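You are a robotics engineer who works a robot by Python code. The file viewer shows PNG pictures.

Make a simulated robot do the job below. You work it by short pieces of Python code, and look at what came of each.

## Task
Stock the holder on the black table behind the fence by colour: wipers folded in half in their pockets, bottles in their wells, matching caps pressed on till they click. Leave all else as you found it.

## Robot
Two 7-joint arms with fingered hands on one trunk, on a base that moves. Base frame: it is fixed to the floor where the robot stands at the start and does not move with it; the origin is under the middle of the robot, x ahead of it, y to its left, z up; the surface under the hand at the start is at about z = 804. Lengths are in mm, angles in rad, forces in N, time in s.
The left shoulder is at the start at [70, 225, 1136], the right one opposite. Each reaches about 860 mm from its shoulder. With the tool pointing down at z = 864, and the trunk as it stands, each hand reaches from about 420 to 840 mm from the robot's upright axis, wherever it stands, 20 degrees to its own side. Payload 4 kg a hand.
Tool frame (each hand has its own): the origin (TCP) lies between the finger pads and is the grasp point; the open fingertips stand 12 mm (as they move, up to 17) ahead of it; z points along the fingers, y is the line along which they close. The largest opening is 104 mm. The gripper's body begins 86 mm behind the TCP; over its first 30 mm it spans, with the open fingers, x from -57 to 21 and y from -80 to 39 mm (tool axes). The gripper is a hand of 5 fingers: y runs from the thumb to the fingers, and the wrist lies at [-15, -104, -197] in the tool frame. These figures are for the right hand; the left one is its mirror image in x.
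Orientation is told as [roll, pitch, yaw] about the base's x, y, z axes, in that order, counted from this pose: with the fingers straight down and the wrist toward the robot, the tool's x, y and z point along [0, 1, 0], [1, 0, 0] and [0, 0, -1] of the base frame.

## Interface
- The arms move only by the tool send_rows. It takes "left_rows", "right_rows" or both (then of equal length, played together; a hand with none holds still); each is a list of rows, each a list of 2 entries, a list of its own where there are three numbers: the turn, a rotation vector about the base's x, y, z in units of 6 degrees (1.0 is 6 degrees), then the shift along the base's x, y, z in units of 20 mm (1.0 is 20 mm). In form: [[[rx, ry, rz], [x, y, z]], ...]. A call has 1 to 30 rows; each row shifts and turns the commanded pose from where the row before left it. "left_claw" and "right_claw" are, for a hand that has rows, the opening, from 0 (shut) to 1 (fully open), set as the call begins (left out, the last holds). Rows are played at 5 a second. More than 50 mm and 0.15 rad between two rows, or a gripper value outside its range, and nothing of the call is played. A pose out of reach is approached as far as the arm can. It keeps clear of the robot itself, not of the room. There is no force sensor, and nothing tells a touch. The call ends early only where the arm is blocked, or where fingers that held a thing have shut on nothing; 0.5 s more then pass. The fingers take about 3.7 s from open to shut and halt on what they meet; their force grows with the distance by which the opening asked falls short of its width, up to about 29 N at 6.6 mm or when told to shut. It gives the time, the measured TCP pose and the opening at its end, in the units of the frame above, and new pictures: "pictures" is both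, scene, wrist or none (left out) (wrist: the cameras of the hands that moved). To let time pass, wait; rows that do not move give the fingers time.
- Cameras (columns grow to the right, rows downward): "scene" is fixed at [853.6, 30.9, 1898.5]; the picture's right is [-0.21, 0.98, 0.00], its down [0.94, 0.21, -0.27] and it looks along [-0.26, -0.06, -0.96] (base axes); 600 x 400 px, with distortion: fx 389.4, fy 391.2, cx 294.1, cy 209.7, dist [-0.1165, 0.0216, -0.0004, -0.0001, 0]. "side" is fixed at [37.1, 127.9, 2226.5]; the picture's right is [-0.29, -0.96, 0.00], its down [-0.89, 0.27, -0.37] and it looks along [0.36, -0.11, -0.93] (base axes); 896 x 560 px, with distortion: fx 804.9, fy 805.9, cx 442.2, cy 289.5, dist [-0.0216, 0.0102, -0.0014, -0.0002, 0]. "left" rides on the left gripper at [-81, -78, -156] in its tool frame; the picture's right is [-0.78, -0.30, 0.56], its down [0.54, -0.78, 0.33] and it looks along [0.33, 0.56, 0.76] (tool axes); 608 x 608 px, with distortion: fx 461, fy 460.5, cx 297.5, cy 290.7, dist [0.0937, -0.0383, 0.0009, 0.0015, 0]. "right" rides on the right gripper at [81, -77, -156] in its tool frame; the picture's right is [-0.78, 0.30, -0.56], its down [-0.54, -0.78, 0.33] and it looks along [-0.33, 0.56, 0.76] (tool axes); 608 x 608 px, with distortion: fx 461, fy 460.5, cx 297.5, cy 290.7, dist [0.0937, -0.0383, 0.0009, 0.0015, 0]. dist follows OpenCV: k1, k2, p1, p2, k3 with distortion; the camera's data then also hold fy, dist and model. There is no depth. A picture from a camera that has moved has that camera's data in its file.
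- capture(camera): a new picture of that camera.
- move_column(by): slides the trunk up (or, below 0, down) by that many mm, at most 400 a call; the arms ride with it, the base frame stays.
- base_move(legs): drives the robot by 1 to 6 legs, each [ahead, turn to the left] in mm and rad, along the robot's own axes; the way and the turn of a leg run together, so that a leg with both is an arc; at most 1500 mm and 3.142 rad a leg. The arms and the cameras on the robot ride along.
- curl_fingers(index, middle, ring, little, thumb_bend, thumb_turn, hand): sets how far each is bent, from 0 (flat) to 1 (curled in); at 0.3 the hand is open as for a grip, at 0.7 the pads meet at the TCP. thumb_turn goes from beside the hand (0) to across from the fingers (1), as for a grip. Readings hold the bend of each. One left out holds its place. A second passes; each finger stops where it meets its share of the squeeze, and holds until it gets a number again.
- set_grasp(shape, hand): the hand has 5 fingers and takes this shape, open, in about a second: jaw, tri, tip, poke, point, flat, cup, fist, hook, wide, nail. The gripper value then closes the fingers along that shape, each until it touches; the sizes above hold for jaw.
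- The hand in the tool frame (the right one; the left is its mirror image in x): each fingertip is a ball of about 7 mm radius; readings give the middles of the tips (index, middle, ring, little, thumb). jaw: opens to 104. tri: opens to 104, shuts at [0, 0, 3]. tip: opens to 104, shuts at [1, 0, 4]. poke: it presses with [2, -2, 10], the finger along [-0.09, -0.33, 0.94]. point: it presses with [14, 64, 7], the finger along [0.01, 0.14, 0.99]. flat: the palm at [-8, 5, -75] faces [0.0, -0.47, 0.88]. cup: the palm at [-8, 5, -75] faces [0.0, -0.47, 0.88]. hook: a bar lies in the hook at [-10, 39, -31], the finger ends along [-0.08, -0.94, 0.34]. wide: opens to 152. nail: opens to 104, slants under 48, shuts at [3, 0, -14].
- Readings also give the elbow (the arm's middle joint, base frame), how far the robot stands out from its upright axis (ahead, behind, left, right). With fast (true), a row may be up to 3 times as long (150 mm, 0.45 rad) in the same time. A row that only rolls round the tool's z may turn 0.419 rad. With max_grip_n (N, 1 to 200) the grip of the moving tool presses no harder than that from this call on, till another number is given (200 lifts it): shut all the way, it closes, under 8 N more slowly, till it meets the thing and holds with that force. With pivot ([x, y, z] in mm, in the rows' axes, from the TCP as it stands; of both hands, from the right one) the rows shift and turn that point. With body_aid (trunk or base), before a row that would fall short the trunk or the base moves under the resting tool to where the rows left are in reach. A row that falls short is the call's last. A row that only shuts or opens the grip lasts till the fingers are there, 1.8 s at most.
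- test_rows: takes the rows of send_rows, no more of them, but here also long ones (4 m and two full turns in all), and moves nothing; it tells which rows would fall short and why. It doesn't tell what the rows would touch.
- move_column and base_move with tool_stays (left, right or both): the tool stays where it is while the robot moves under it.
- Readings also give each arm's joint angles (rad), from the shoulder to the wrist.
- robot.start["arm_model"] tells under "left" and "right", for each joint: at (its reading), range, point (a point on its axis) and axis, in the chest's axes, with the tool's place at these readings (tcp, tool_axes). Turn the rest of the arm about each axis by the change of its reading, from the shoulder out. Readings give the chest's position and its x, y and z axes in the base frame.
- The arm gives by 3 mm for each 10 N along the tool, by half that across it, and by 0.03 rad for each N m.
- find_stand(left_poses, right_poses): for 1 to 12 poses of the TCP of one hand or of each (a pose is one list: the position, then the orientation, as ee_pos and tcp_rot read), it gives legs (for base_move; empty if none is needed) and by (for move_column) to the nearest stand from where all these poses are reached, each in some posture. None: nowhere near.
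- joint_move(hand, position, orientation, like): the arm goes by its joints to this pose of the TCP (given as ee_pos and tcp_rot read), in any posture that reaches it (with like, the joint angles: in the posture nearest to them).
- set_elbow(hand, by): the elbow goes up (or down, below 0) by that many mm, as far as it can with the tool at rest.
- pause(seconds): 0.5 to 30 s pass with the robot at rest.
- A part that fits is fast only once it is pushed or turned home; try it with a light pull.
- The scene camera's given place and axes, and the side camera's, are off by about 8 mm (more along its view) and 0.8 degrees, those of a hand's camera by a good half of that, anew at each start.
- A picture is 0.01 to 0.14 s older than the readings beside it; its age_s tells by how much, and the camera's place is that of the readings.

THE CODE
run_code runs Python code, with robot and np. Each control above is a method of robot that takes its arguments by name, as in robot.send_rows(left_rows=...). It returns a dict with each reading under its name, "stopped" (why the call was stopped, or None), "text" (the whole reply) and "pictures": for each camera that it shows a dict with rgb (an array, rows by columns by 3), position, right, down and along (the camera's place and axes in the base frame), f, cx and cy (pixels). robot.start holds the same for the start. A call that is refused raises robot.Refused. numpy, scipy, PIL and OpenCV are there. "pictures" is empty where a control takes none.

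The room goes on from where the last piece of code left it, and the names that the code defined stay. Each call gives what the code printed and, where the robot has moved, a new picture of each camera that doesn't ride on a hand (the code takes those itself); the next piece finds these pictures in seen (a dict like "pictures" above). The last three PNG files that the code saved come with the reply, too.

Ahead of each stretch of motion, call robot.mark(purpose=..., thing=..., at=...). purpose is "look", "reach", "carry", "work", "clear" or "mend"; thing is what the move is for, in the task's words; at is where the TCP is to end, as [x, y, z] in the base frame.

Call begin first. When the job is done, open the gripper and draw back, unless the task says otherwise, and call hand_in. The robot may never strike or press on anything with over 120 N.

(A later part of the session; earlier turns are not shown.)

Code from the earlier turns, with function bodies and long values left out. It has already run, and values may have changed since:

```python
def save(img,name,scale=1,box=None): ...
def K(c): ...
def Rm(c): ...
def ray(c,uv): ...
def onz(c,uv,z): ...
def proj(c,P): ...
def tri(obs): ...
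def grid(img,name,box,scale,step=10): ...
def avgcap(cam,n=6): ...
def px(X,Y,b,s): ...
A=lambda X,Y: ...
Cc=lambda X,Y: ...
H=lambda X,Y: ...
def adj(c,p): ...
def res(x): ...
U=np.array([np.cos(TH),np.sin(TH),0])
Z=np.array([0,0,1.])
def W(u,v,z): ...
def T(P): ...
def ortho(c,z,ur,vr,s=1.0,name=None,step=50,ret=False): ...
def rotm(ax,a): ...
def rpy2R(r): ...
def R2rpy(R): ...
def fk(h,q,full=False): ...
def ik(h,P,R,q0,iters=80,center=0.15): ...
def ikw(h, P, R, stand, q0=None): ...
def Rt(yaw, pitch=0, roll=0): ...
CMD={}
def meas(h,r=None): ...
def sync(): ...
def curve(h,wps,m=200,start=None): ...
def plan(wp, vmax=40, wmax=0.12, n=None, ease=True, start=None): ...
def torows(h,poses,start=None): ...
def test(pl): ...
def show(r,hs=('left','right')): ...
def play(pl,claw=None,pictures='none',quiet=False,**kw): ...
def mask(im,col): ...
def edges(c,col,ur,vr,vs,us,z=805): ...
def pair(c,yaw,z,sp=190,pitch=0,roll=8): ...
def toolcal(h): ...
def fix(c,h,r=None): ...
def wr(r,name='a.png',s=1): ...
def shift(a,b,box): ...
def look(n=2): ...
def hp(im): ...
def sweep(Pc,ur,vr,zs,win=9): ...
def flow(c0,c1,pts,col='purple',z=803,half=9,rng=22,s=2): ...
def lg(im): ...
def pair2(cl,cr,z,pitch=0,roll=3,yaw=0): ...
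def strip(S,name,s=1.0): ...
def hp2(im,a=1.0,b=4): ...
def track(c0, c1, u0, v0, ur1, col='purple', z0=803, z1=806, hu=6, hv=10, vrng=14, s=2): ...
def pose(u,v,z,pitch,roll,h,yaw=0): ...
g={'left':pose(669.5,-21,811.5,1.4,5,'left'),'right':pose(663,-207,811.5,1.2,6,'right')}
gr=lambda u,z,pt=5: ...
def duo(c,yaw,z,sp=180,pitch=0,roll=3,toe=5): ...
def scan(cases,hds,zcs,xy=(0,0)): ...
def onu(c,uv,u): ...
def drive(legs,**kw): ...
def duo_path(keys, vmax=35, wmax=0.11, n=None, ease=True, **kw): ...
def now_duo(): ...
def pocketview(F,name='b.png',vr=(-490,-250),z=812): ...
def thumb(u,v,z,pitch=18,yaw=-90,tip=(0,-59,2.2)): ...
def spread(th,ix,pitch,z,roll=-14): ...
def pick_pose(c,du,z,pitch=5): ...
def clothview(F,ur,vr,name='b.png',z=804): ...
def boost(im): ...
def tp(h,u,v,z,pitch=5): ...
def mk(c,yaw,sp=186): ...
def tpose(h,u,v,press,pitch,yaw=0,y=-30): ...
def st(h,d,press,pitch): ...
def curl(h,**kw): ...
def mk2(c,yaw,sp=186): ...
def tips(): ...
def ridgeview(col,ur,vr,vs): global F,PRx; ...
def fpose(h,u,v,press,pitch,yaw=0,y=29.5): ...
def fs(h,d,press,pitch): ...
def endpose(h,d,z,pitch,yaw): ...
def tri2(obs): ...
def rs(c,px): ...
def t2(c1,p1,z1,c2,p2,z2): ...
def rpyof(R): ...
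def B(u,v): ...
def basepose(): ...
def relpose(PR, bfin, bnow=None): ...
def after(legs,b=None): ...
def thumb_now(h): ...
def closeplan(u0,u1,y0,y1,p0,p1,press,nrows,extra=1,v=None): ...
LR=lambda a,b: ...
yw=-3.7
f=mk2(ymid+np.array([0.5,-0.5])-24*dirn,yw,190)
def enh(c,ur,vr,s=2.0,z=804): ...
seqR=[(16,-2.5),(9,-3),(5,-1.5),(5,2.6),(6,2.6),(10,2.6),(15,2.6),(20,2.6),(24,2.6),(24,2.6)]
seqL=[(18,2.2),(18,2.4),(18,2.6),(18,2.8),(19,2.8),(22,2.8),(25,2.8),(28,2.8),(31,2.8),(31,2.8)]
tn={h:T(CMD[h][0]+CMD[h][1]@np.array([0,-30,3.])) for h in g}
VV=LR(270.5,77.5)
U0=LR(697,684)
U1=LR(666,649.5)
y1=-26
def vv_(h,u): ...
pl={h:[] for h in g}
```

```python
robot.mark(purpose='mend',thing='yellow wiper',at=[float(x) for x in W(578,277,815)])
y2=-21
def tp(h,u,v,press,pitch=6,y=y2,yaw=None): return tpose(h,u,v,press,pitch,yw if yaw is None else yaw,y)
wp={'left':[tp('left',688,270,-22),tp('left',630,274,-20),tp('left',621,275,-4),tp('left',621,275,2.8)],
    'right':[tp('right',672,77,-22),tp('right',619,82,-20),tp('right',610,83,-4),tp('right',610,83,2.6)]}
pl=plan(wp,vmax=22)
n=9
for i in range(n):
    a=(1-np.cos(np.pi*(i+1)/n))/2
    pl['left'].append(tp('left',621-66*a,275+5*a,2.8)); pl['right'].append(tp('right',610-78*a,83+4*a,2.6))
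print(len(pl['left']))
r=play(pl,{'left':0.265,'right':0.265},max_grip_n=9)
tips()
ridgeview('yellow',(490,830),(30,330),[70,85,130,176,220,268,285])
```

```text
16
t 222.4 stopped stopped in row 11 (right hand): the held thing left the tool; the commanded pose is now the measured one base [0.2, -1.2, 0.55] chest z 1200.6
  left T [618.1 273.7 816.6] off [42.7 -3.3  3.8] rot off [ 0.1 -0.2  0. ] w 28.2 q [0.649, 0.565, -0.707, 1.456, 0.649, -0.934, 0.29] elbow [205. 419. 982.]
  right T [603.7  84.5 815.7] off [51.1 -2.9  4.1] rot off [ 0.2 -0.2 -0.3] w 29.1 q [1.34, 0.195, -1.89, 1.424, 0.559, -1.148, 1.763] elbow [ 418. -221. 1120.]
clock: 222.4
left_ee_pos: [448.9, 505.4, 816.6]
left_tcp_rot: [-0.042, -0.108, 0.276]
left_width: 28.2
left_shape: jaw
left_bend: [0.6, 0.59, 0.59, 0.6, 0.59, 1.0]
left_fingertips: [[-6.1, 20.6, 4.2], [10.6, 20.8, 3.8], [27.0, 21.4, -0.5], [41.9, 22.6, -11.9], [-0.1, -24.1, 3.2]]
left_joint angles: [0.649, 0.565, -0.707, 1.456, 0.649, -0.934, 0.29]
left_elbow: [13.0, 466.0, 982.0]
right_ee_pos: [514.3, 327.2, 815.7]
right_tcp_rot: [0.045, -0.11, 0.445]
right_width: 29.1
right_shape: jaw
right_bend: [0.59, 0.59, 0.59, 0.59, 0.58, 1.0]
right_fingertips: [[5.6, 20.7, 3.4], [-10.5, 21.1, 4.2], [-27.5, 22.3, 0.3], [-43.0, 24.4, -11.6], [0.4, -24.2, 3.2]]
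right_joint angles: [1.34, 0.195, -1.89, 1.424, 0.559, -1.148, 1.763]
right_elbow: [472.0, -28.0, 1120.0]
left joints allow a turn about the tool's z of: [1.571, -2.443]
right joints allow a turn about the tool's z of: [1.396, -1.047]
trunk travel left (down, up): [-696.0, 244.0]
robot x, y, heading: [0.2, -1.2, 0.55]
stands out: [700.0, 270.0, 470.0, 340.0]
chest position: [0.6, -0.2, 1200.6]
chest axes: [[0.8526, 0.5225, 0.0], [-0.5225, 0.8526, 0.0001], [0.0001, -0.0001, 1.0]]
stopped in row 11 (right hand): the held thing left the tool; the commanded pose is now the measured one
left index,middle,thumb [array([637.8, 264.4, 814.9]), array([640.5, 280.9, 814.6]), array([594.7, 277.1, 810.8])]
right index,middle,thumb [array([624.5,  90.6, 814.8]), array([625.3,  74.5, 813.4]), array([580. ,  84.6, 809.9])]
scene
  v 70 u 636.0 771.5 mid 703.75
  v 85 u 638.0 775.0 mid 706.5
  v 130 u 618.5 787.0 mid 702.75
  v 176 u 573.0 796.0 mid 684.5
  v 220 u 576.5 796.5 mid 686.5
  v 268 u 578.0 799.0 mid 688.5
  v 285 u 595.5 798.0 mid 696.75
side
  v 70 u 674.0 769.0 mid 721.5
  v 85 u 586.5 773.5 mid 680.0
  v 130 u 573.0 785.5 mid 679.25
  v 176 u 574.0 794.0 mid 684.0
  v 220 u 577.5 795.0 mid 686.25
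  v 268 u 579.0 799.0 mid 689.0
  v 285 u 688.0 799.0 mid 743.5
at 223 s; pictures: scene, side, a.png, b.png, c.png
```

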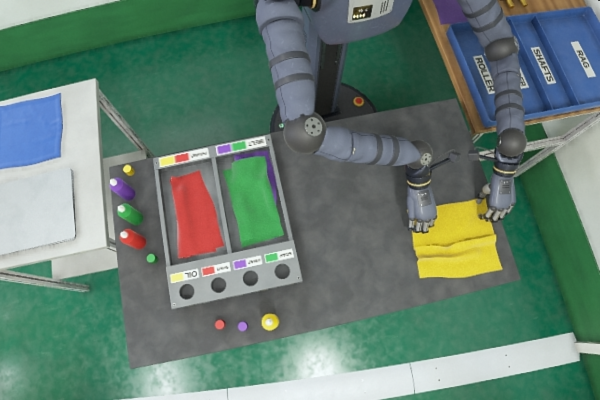

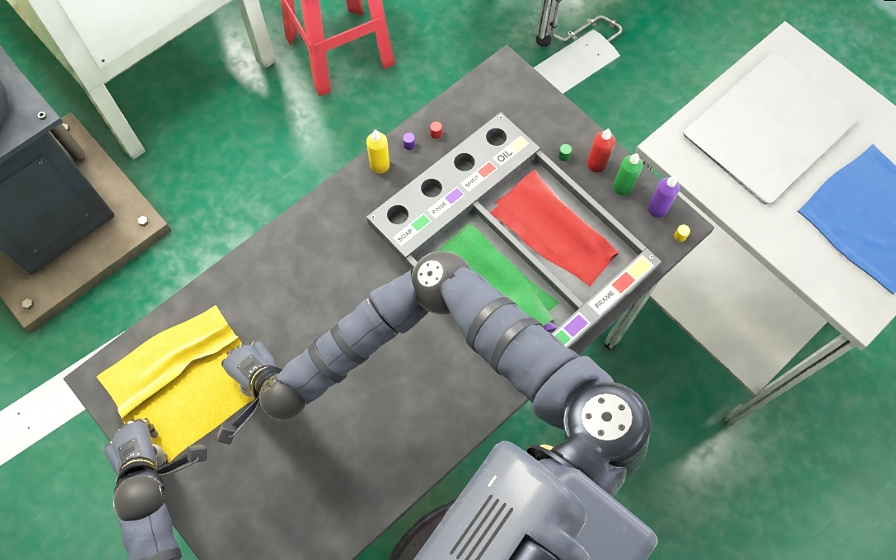

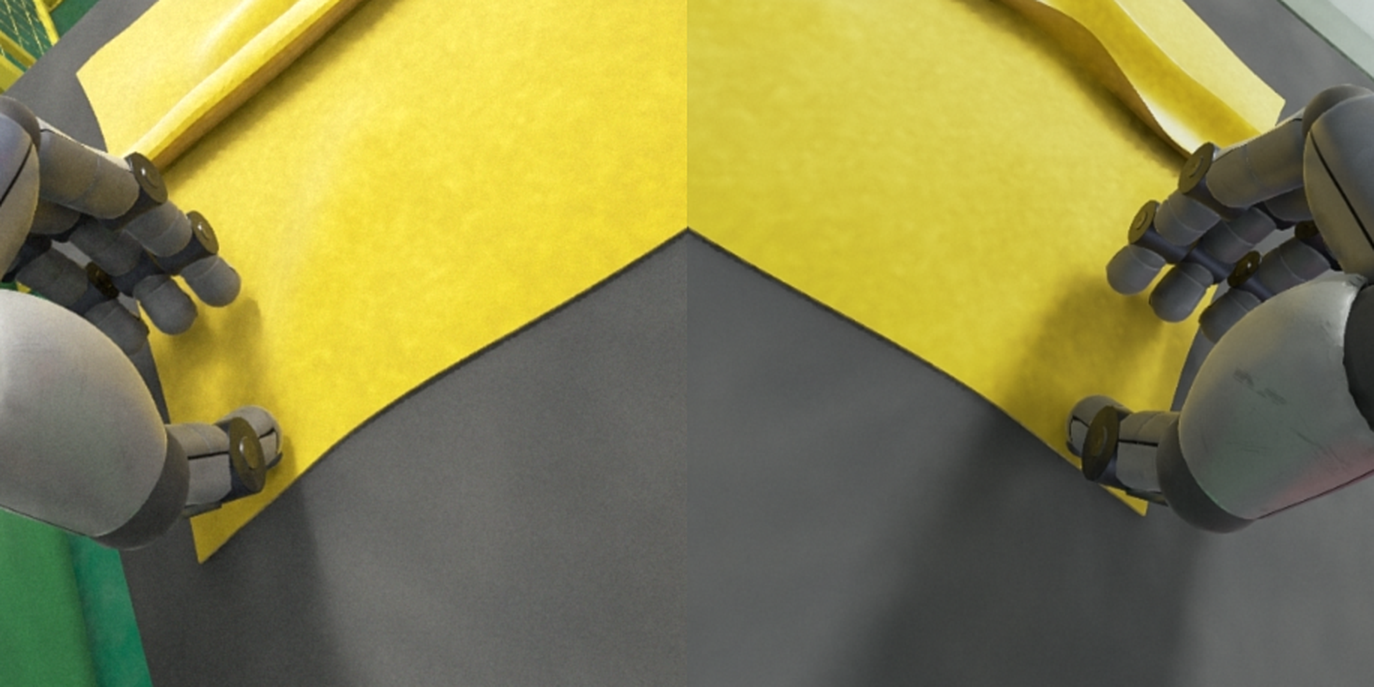

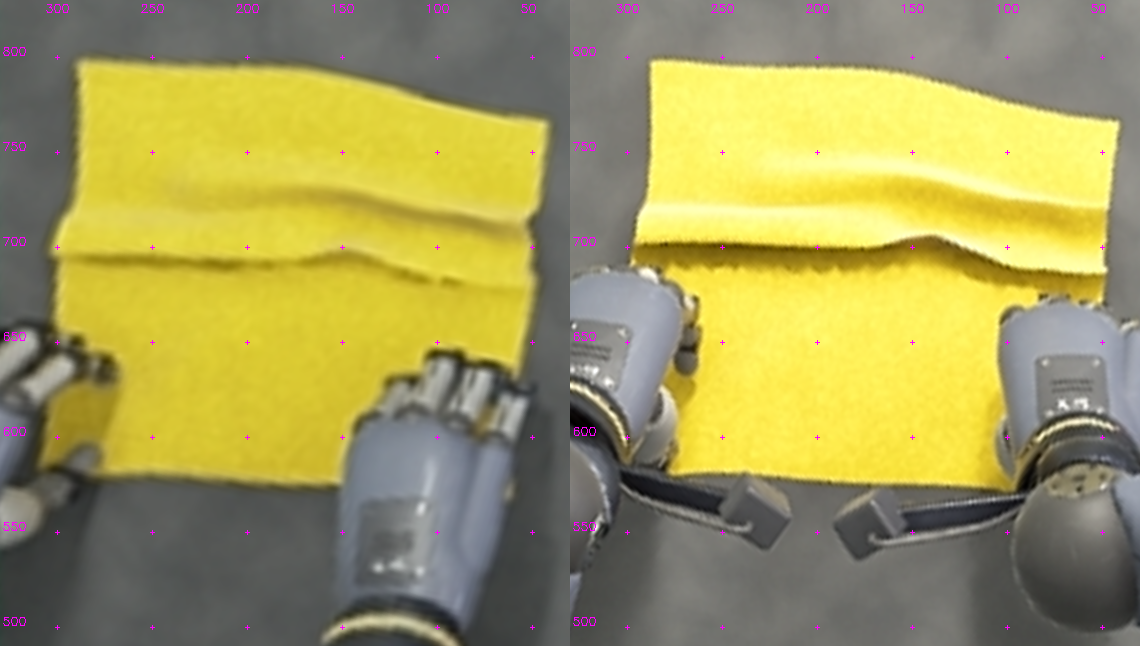

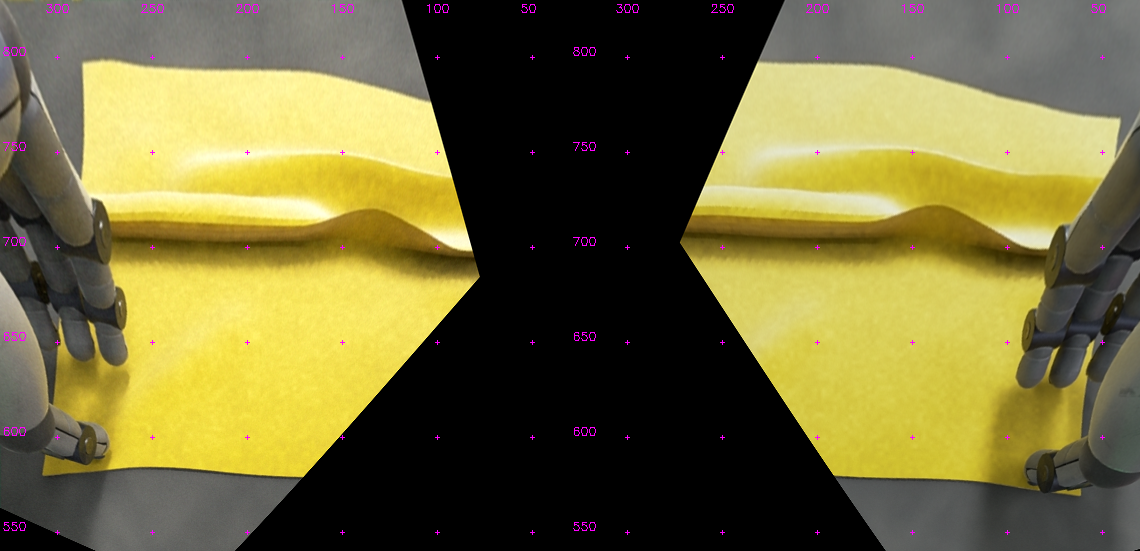

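```python
sync()
tn={h:T(CMD[h][0]+CMD[h][1]@np.array([0,y2,3.])) for h in g}; print(tn)
pl={h:[] for h in g}; D=LR(44,56); n=9
for h in g:
    pl[h].append(tp(h,tn[h][0],tn[h][1],2.8))
    for i in range(n):
        a=(1-np.cos(np.pi*(i+1)/n))/2
        pl[h].append(tp(h,tn[h][0]-D[h]*a,tn[h][1]+3*a,2.8))
r=play(pl)
if r['stopped']: sync()
tips()
ridgeview('yellow',(490,830),(30,330),[70,85,130,176,220,268,285])
```

```text
{'left': array([597.72975784, 276.71837604, 811.35651562]), 'right': array([583.13739459,  84.24019467, 810.41580602])}
t 224.9 stopped None base [0.2, -1.2, 0.55] chest z 1200.1
  left T [576.5 275.9 815.8] off [ 2.4 -0.9  3. ] rot off [ 0.2 -0.4 -0.1] w 29.0 q [0.539, 0.653, -0.677, 1.634, 0.618, -0.953, 0.361] elbow [170. 439. 977.]
  right T [551.3  87.5 814.9] off [ 3.6 -0.1  3.5] rot off [ 0.3 -0.2 -0.1] w 29.0 q [1.325, 0.211, -1.902, 1.6, 0.503, -1.281, 1.866] elbow [ 416. -227. 1114.]
left index,middle,thumb [array([596.2, 266.5, 814.2]), array([599. , 282.9, 813.9]), array([555.3, 279.3, 809.7])]
right index,middle,thumb [array([572.1,  93.7, 814.1]), array([573. ,  77.6, 812.6]), array([529.1,  86.8, 809.2])]
scene
  v 70 u 580.5 770.0 mid 675.25
  v 85 u 583.0 772.0 mid 677.5
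  v 130 u 565.0 782.0 mid 673.5
  v 176 u 530.0 789.0 mid 659.5
  v 220 u 535.0 788.5 mid 661.75
  v 268 u 539.5 790.0 mid 664.75
  v 285 u 556.0 789.5 mid 672.75
side
  v 70 u 617.5 768.0 mid 692.75
  v 85 u 515.5 770.0 mid 642.75
  v 130 u 527.5 781.0 mid 654.25
  v 176 u 531.5 786.0 mid 658.75
  v 220 u 536.5 786.5 mid 661.5
  v 268 u 540.5 789.0 mid 664.75
  v 285 u 642.0 790.0 mid 716.0
at 225 s; pictures: scene, side, a.png, b.png, c.png
```

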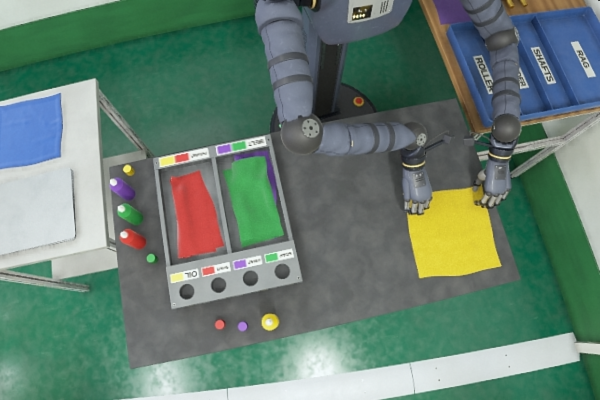

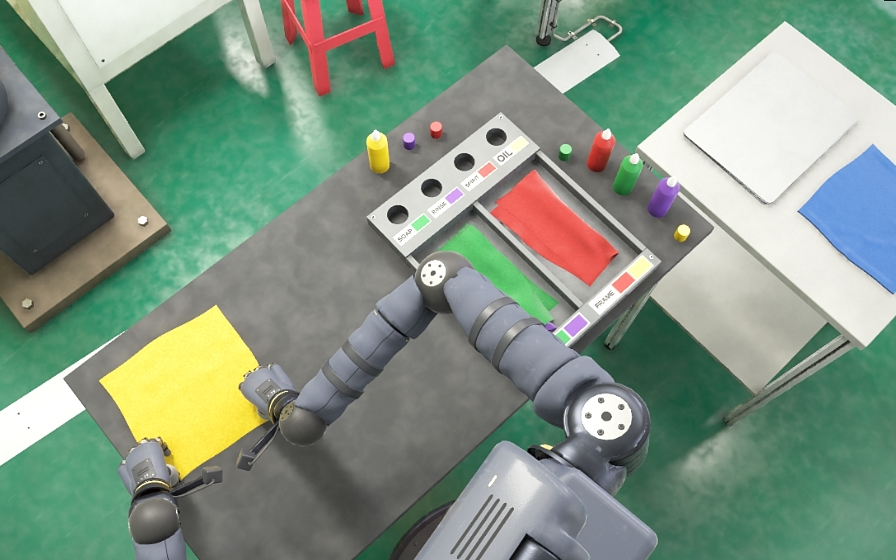

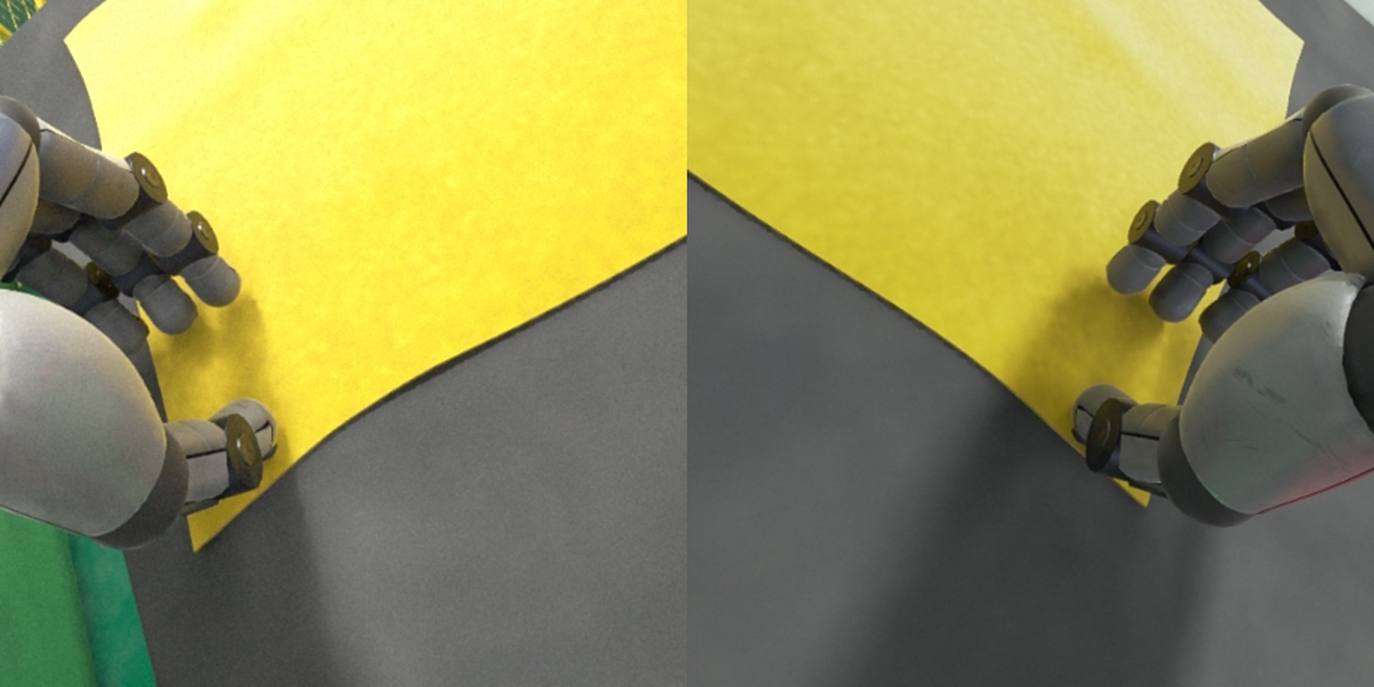

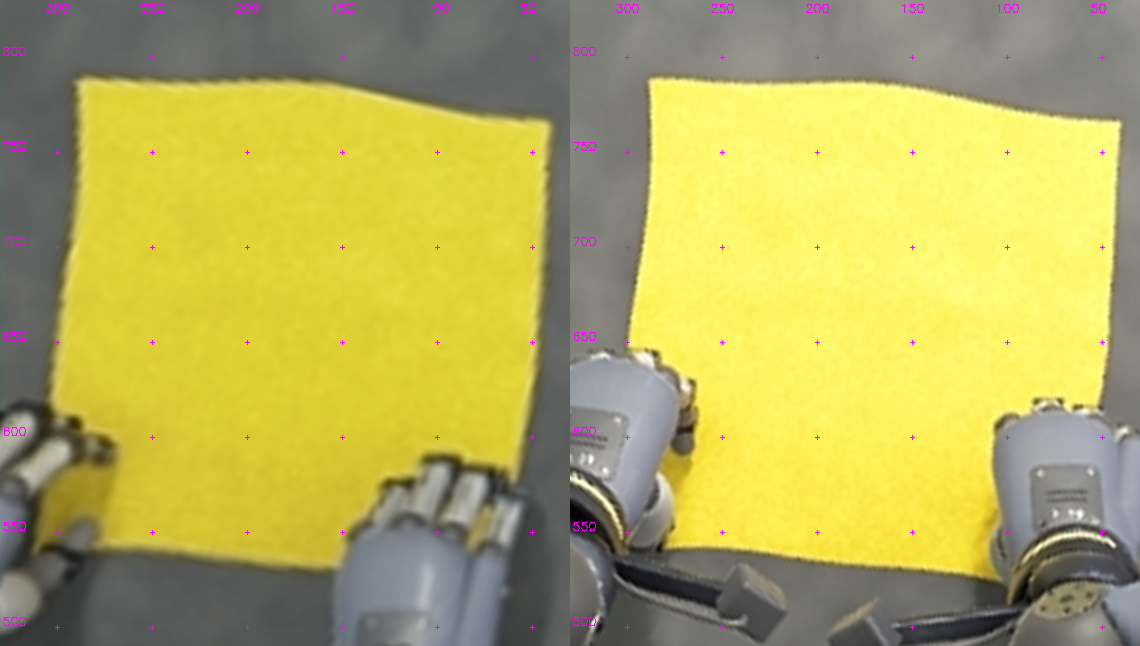

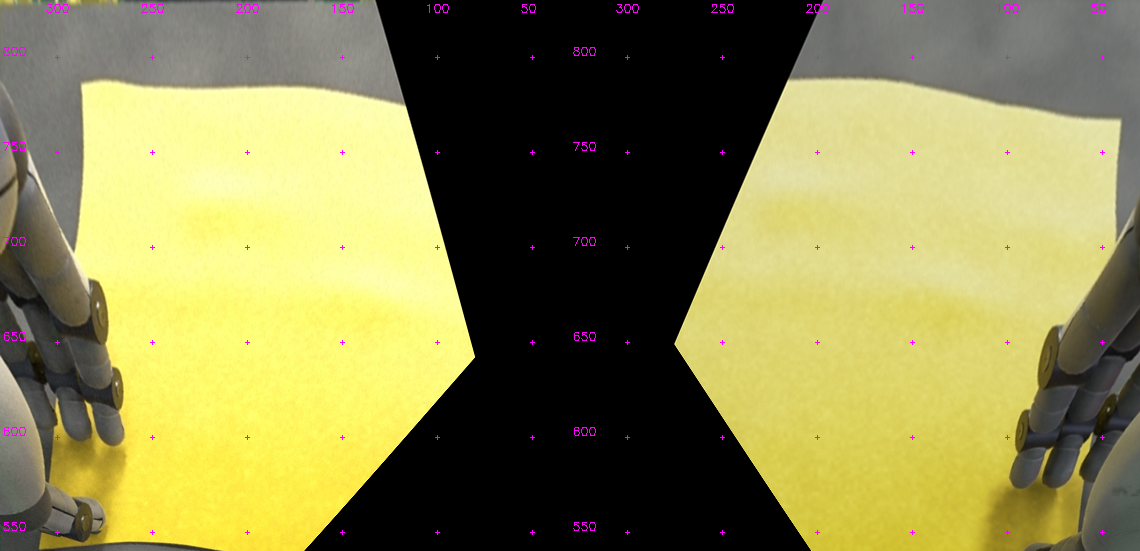

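```python
robot.mark(purpose='reach',thing='yellow wiper',at=[float(x) for x in W(650,268,815)])
yw=-6.4; dirn=np.array([np.cos(np.radians(yw)),np.sin(np.radians(yw))])
MID={'left':np.array([665.,267.5]),'right':np.array([643.5,77.5])}
def fp(h,s,press,pitch=-1.2,y=21):
    sg=1 if h=='left' else -1
    c=MID[h]+s*dirn-sg*np.array([-dirn[1],dirn[0]])*y*np.sin(np.radians(5))
    return fpose(h,c[0],c[1],press,pitch,yw,y)
wp={h:[(CMD[h][0]+Z*12+U*8,CMD[h][1]),fp(h,10,-12,1),fp(h,24,-5),fp(h,24,2.4)] for h in g}
pl=plan(wp,vmax=25)
for s in (23,19,15,14):
    for h in g: pl[h].append(fp(h,s,2.4))
print(len(pl['left']))
r=play(pl)
if r['stopped']: sync()
tips()
ridgeview('yellow',(490,830),(30,330),[70,85,130,176,220,268,285])
```

```text
11
t 227.6 stopped None base [0.2, -1.2, 0.55] chest z 1200.3
  left T [660.1 267.8 814.8] off [ 1.8 -0.7  2. ] rot off [ 0.3 -0.6 -0.1] w 27.1 q [0.836, 0.428, -0.747, 1.134, 0.785, -0.998, 0.093] elbow [ 263.  384. 1006.]
  right T [639.1  78.2 814.1] off [2.4 0.2 2.2] rot off [ 0.1 -0.6  0.2] w 26.5 q [1.337, 0.164, -1.822, 1.211, 0.766, -1.058, 1.553] elbow [ 418. -210. 1119.]
left index,middle,thumb [array([679. , 257.5, 810.7]), array([683.3, 274.2, 809.3]), array([638.5, 272.3, 811.3])]
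right index,middle,thumb [array([659.9,  83.6, 810.8]), array([661.8,  67. , 807.7]), array([616.4,  78.6, 811.1])]
scene
  v 70 u 506.5 760.0 mid 633.25
  v 85 u 509.0 762.5 mid 635.75
  v 130 u 658.5 773.0 mid 715.75
  v 176 u 523.5 779.5 mid 651.5
  v 220 u 529.0 778.0 mid 653.5
  v 268 u 534.5 779.5 mid 657.0
  v 285 u 533.5 777.0 mid 655.25
side
  v 70 u 507.0 758.0 mid 632.5
  v 85 u 510.0 761.0 mid 635.5
  v 130 u 520.0 772.0 mid 646.0
  v 176 u 524.5 776.5 mid 650.5
  v 220 u 530.0 776.5 mid 653.25
  v 268 u 535.5 779.0 mid 657.25
  v 285 u 535.0 777.0 mid 656.0
at 228 s; pictures: scene, side, a.png, b.png, c.png
```

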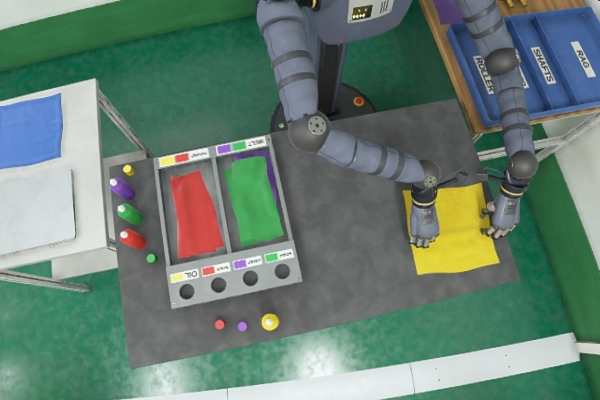

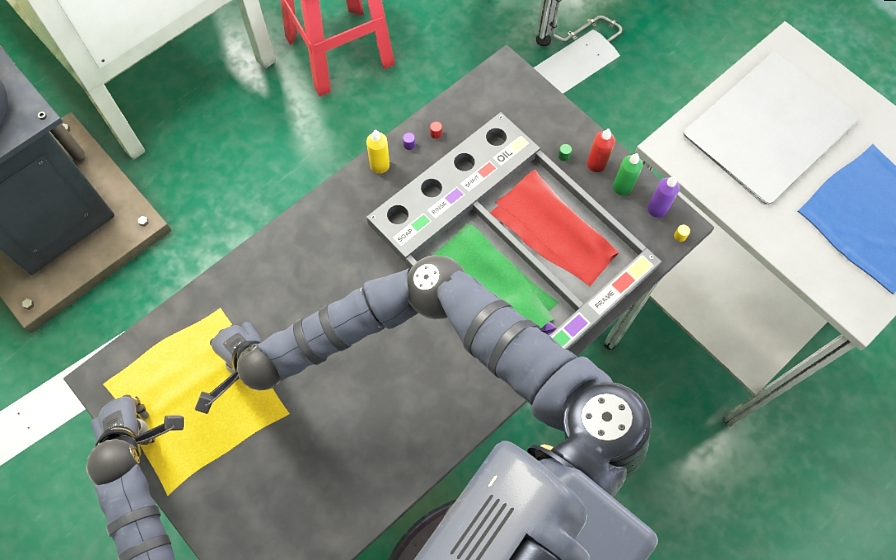

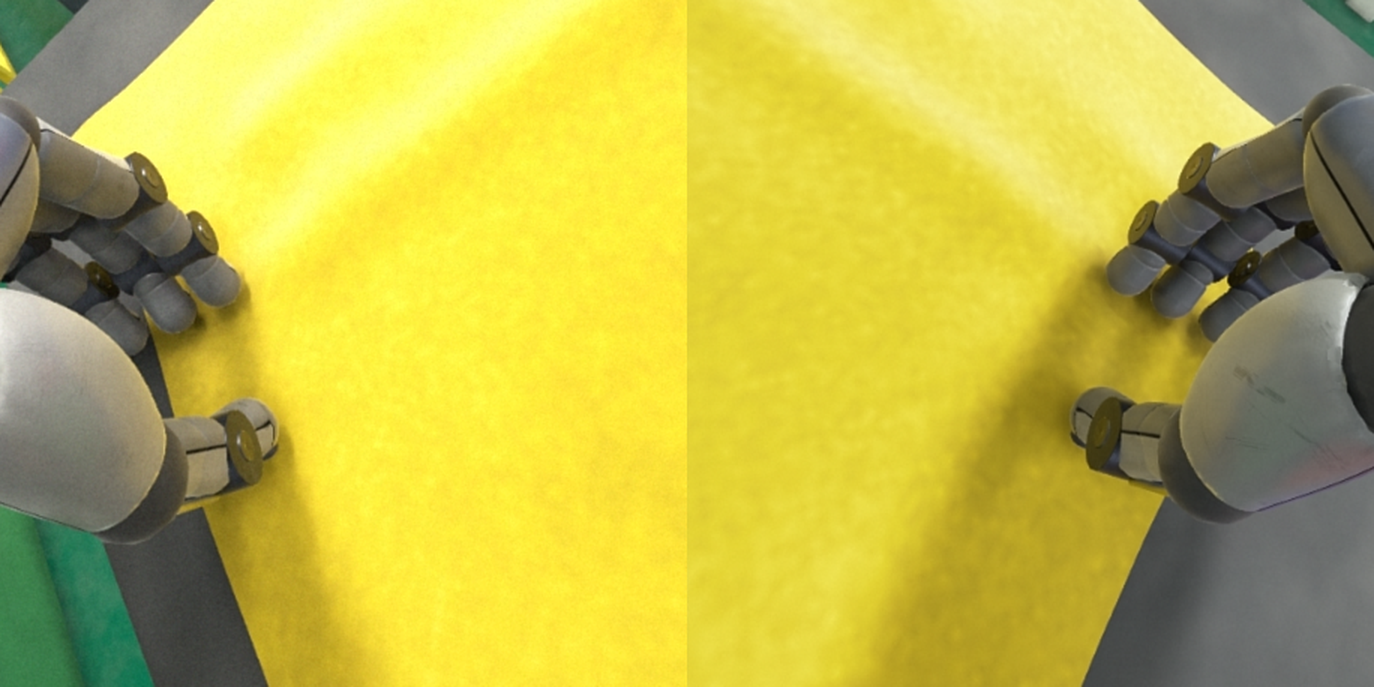

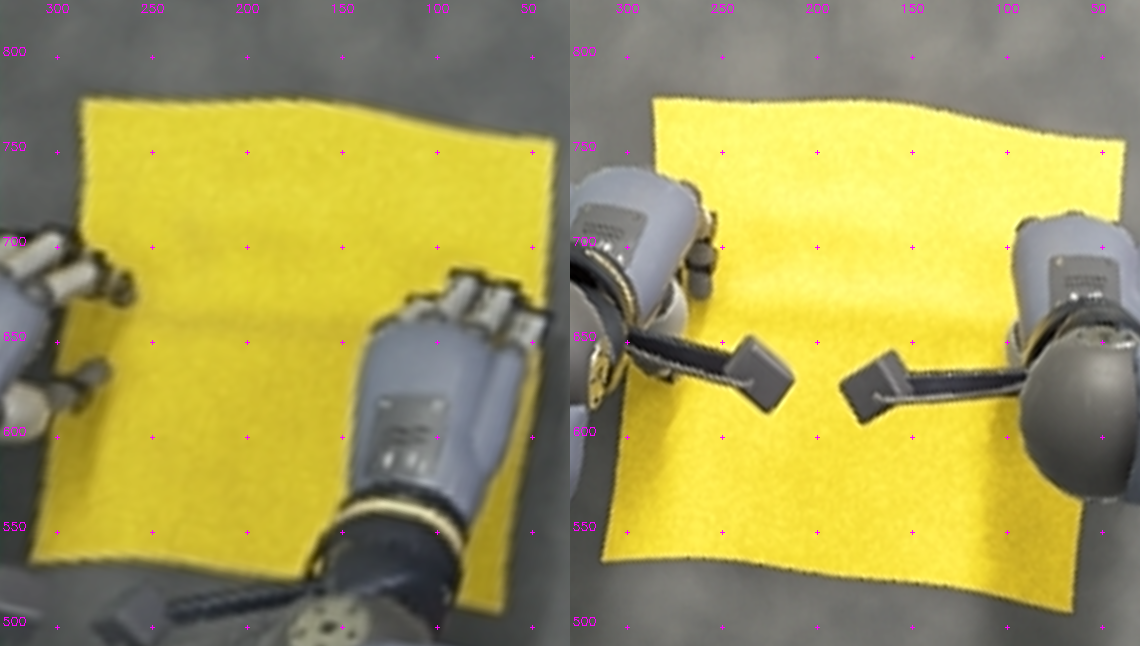

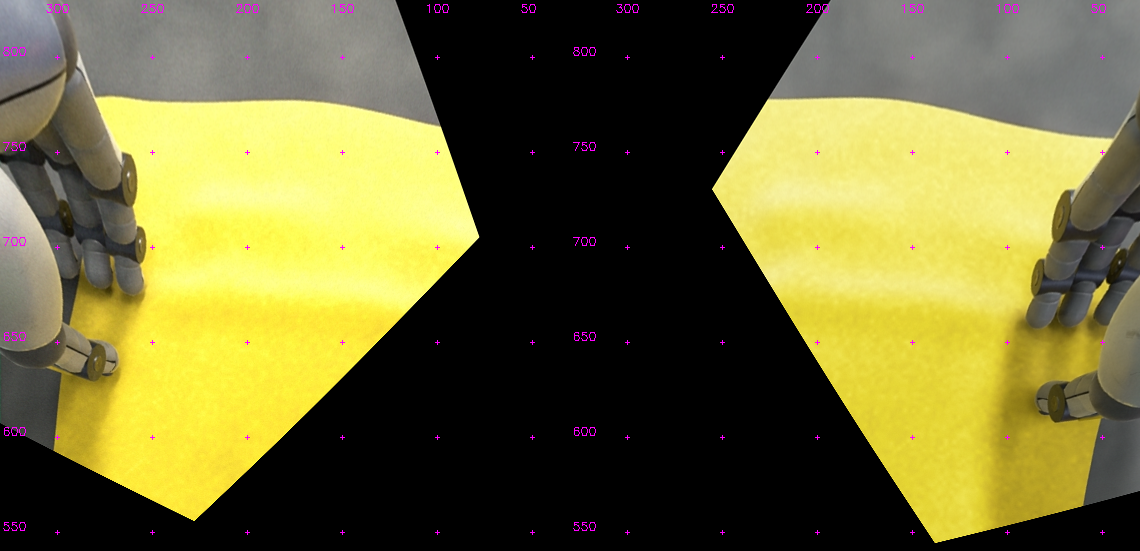

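```python
pl={h:[] for h in g}
seq=[(16,-2.5,21),(25,-3,21),(32,-2,21),(32.5,2.6,21),(31,2.6,21),(27,2.6,21),(23,2.6,21),(19,2.6,21),(17,2.6,21)]
for h in g:
    for s,p,y in seq: pl[h].append(fp(h,s,p,-1.8 if h=='left' else -1.4,y))
r=play(pl)
if r['stopped']: sync()
tips()
ridgeview('yellow',(490,830),(30,330),[70,85,130,176,220,268,285])
```

```text
t 230.1 stopped None base [0.2, -1.2, 0.55] chest z 1201.3
  left T [662.7 267.5 814.2] off [ 1.4 -0.7  1.4] rot off [ 0.3 -0.4 -0.2] w 27.3 q [0.848, 0.414, -0.747, 1.107, 0.787, -1.004, 0.079] elbow [ 266.  380. 1009.]
  right T [642.5  77.7 814.4] off [ 2.7 -0.   2.6] rot off [ 0.1 -0.5  0.2] w 25.6 q [1.34, 0.159, -1.827, 1.192, 0.784, -1.044, 1.539] elbow [ 418. -209. 1121.]
left index,middle,thumb [array([682.5, 256.7, 809.6]), array([685.1, 274. , 809.5]), array([641.1, 272. , 811. ])]
right index,middle,thumb [array([663.2,  83. , 811. ]), array([665.1,  66.4, 807.9]), array([619.7,  78. , 811.6])]
scene
  v 70 u 506.5 745.5 mid 626.0
  v 85 u 508.5 748.5 mid 628.5
  v 130 u 661.5 760.5 mid 711.0
  v 176 u 527.0 768.0 mid 647.5
  v 220 u 528.5 768.0 mid 648.25
  v 268 u 534.0 772.0 mid 653.0
  v 285 u 533.5 768.5 mid 651.0
side
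  v 70 u 506.5 744.0 mid 625.25
  v 85 u 510.0 747.0 mid 628.5
  v 130 u 520.0 759.0 mid 639.5
  v 176 u 524.5 766.0 mid 645.25
  v 220 u 530.0 767.0 mid 648.5
  v 268 u 535.5 771.5 mid 653.5
  v 285 u 535.0 767.5 mid 651.25
at 230 s; pictures: scene, side, a.png, b.png, c.png
```

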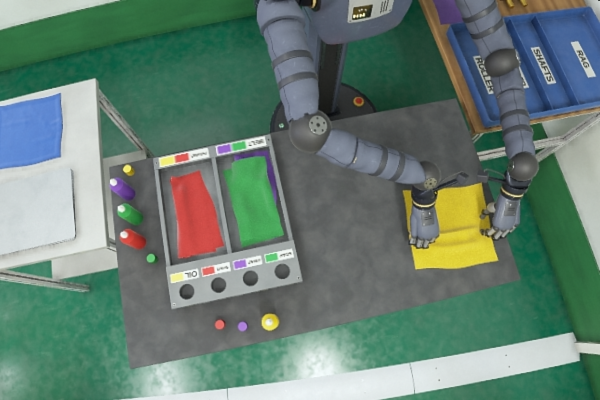

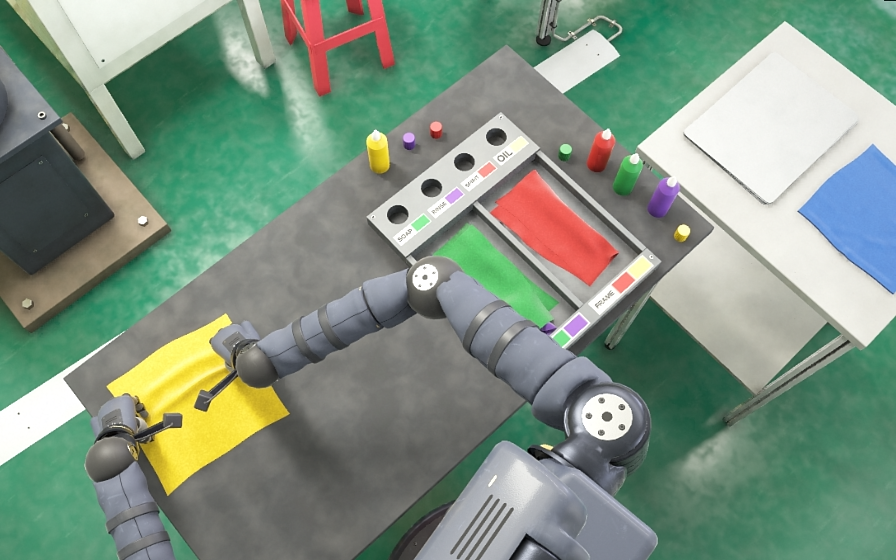

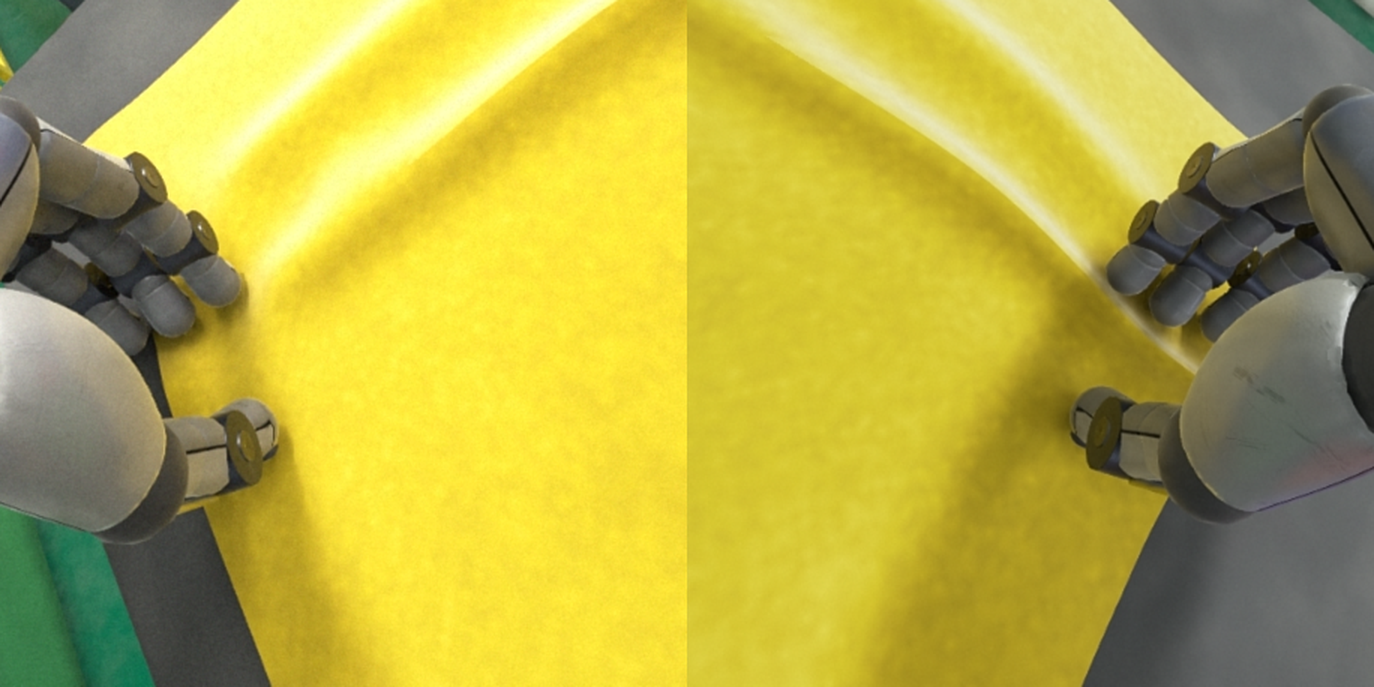

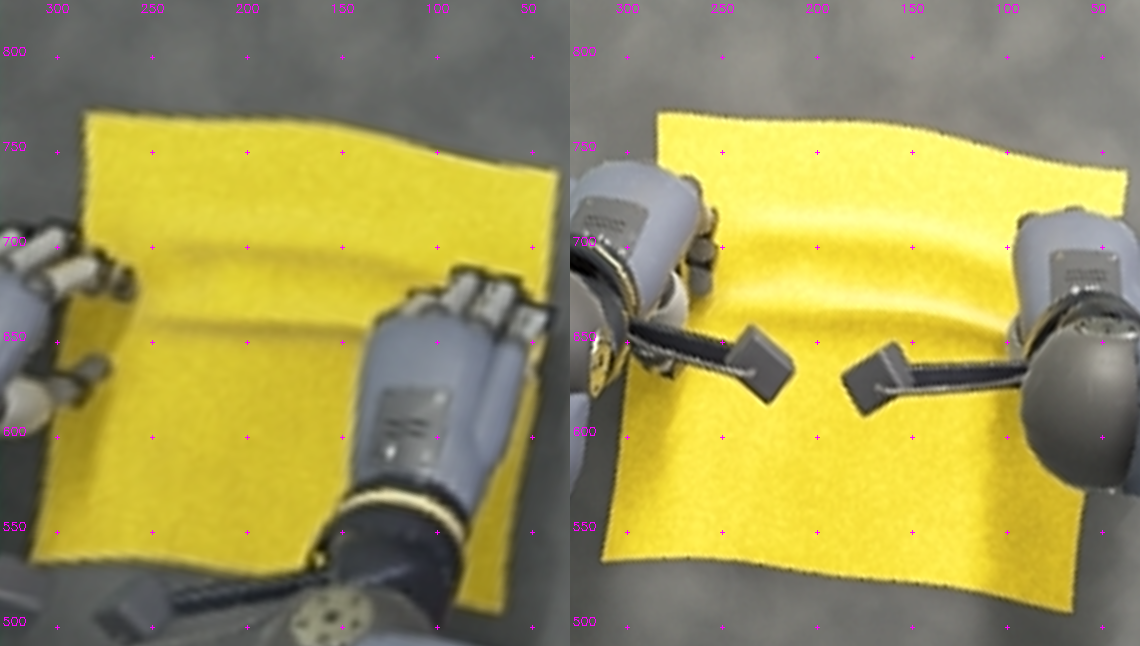

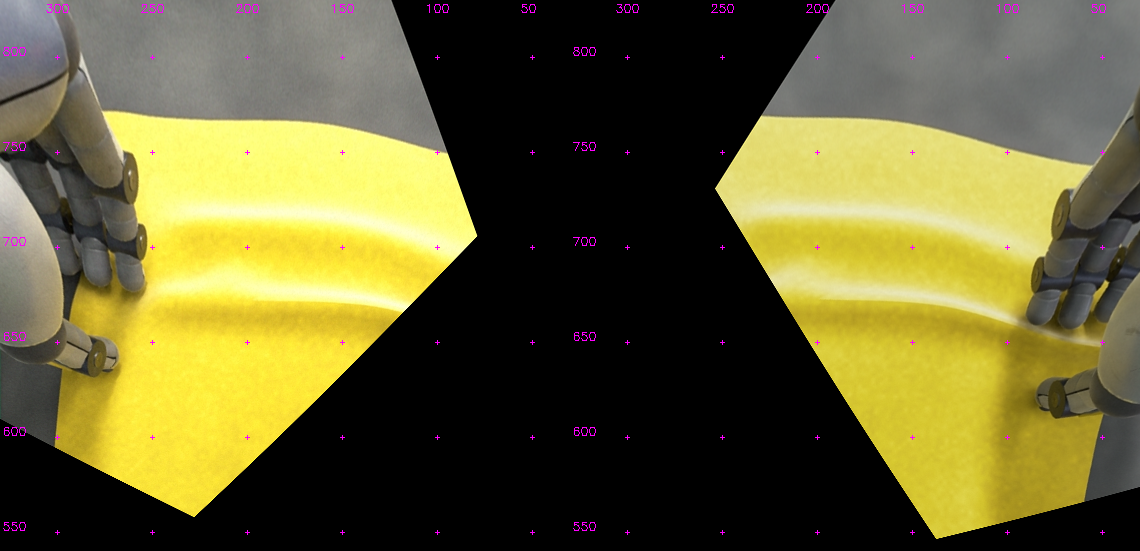

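```python
pl={'left':[fp('left',s,p,-2.2) for s,p in [(19,-3),(29,-4),(35,-2.5),(36,3.4),(35,3.4),(31,3.4),(26,3.4),(22,3.4),(20,3.4)]]}
r=play(pl)
if r['stopped']: sync()
tips()
ridgeview('yellow',(490,830),(30,330),[70,85,130,176,220,268,285])
```

```text
t 232.7 stopped None base [0.2, -1.2, 0.55] chest z 1201.3
  left T [666.3 267.4 815.1] off [ 1.9 -0.4  2.9] rot off [ 0.1 -0.8 -0.3] w 27.3 q [0.859, 0.4, -0.74, 1.075, 0.799, -1.004, 0.058] elbow [ 271.  377. 1011.]
left index,middle,thumb [array([686.1, 256.6, 810.6]), array([689.6, 273.7, 810.7]), array([644.7, 271.9, 811.9])]
right index,middle,thumb [array([660.7,  83.4, 809.7]), array([660.1,  67.6, 808.1]), array([617.2,  78.4, 810.6])]
scene
  v 70 u 506.5 742.5 mid 624.5
  v 85 u 508.5 746.0 mid 627.25
  v 130 u 660.0 756.0 mid 708.0
  v 176 u 525.5 762.0 mid 643.75
  v 220 u 529.0 761.5 mid 645.25
  v 268 u 534.5 761.5 mid 648.0
  v 285 u 534.0 758.5 mid 646.25
side
  v 70 u 506.5 741.5 mid 624.0
  v 85 u 509.5 744.5 mid 627.0
  v 130 u 520.0 753.5 mid 636.75
  v 176 u 524.5 761.0 mid 642.75
  v 220 u 530.0 759.5 mid 644.75
  v 268 u 535.5 761.5 mid 648.5
  v 285 u 535.0 760.5 mid 647.75
at 233 s; pictures: scene, side, a.png, b.png, c.png
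```

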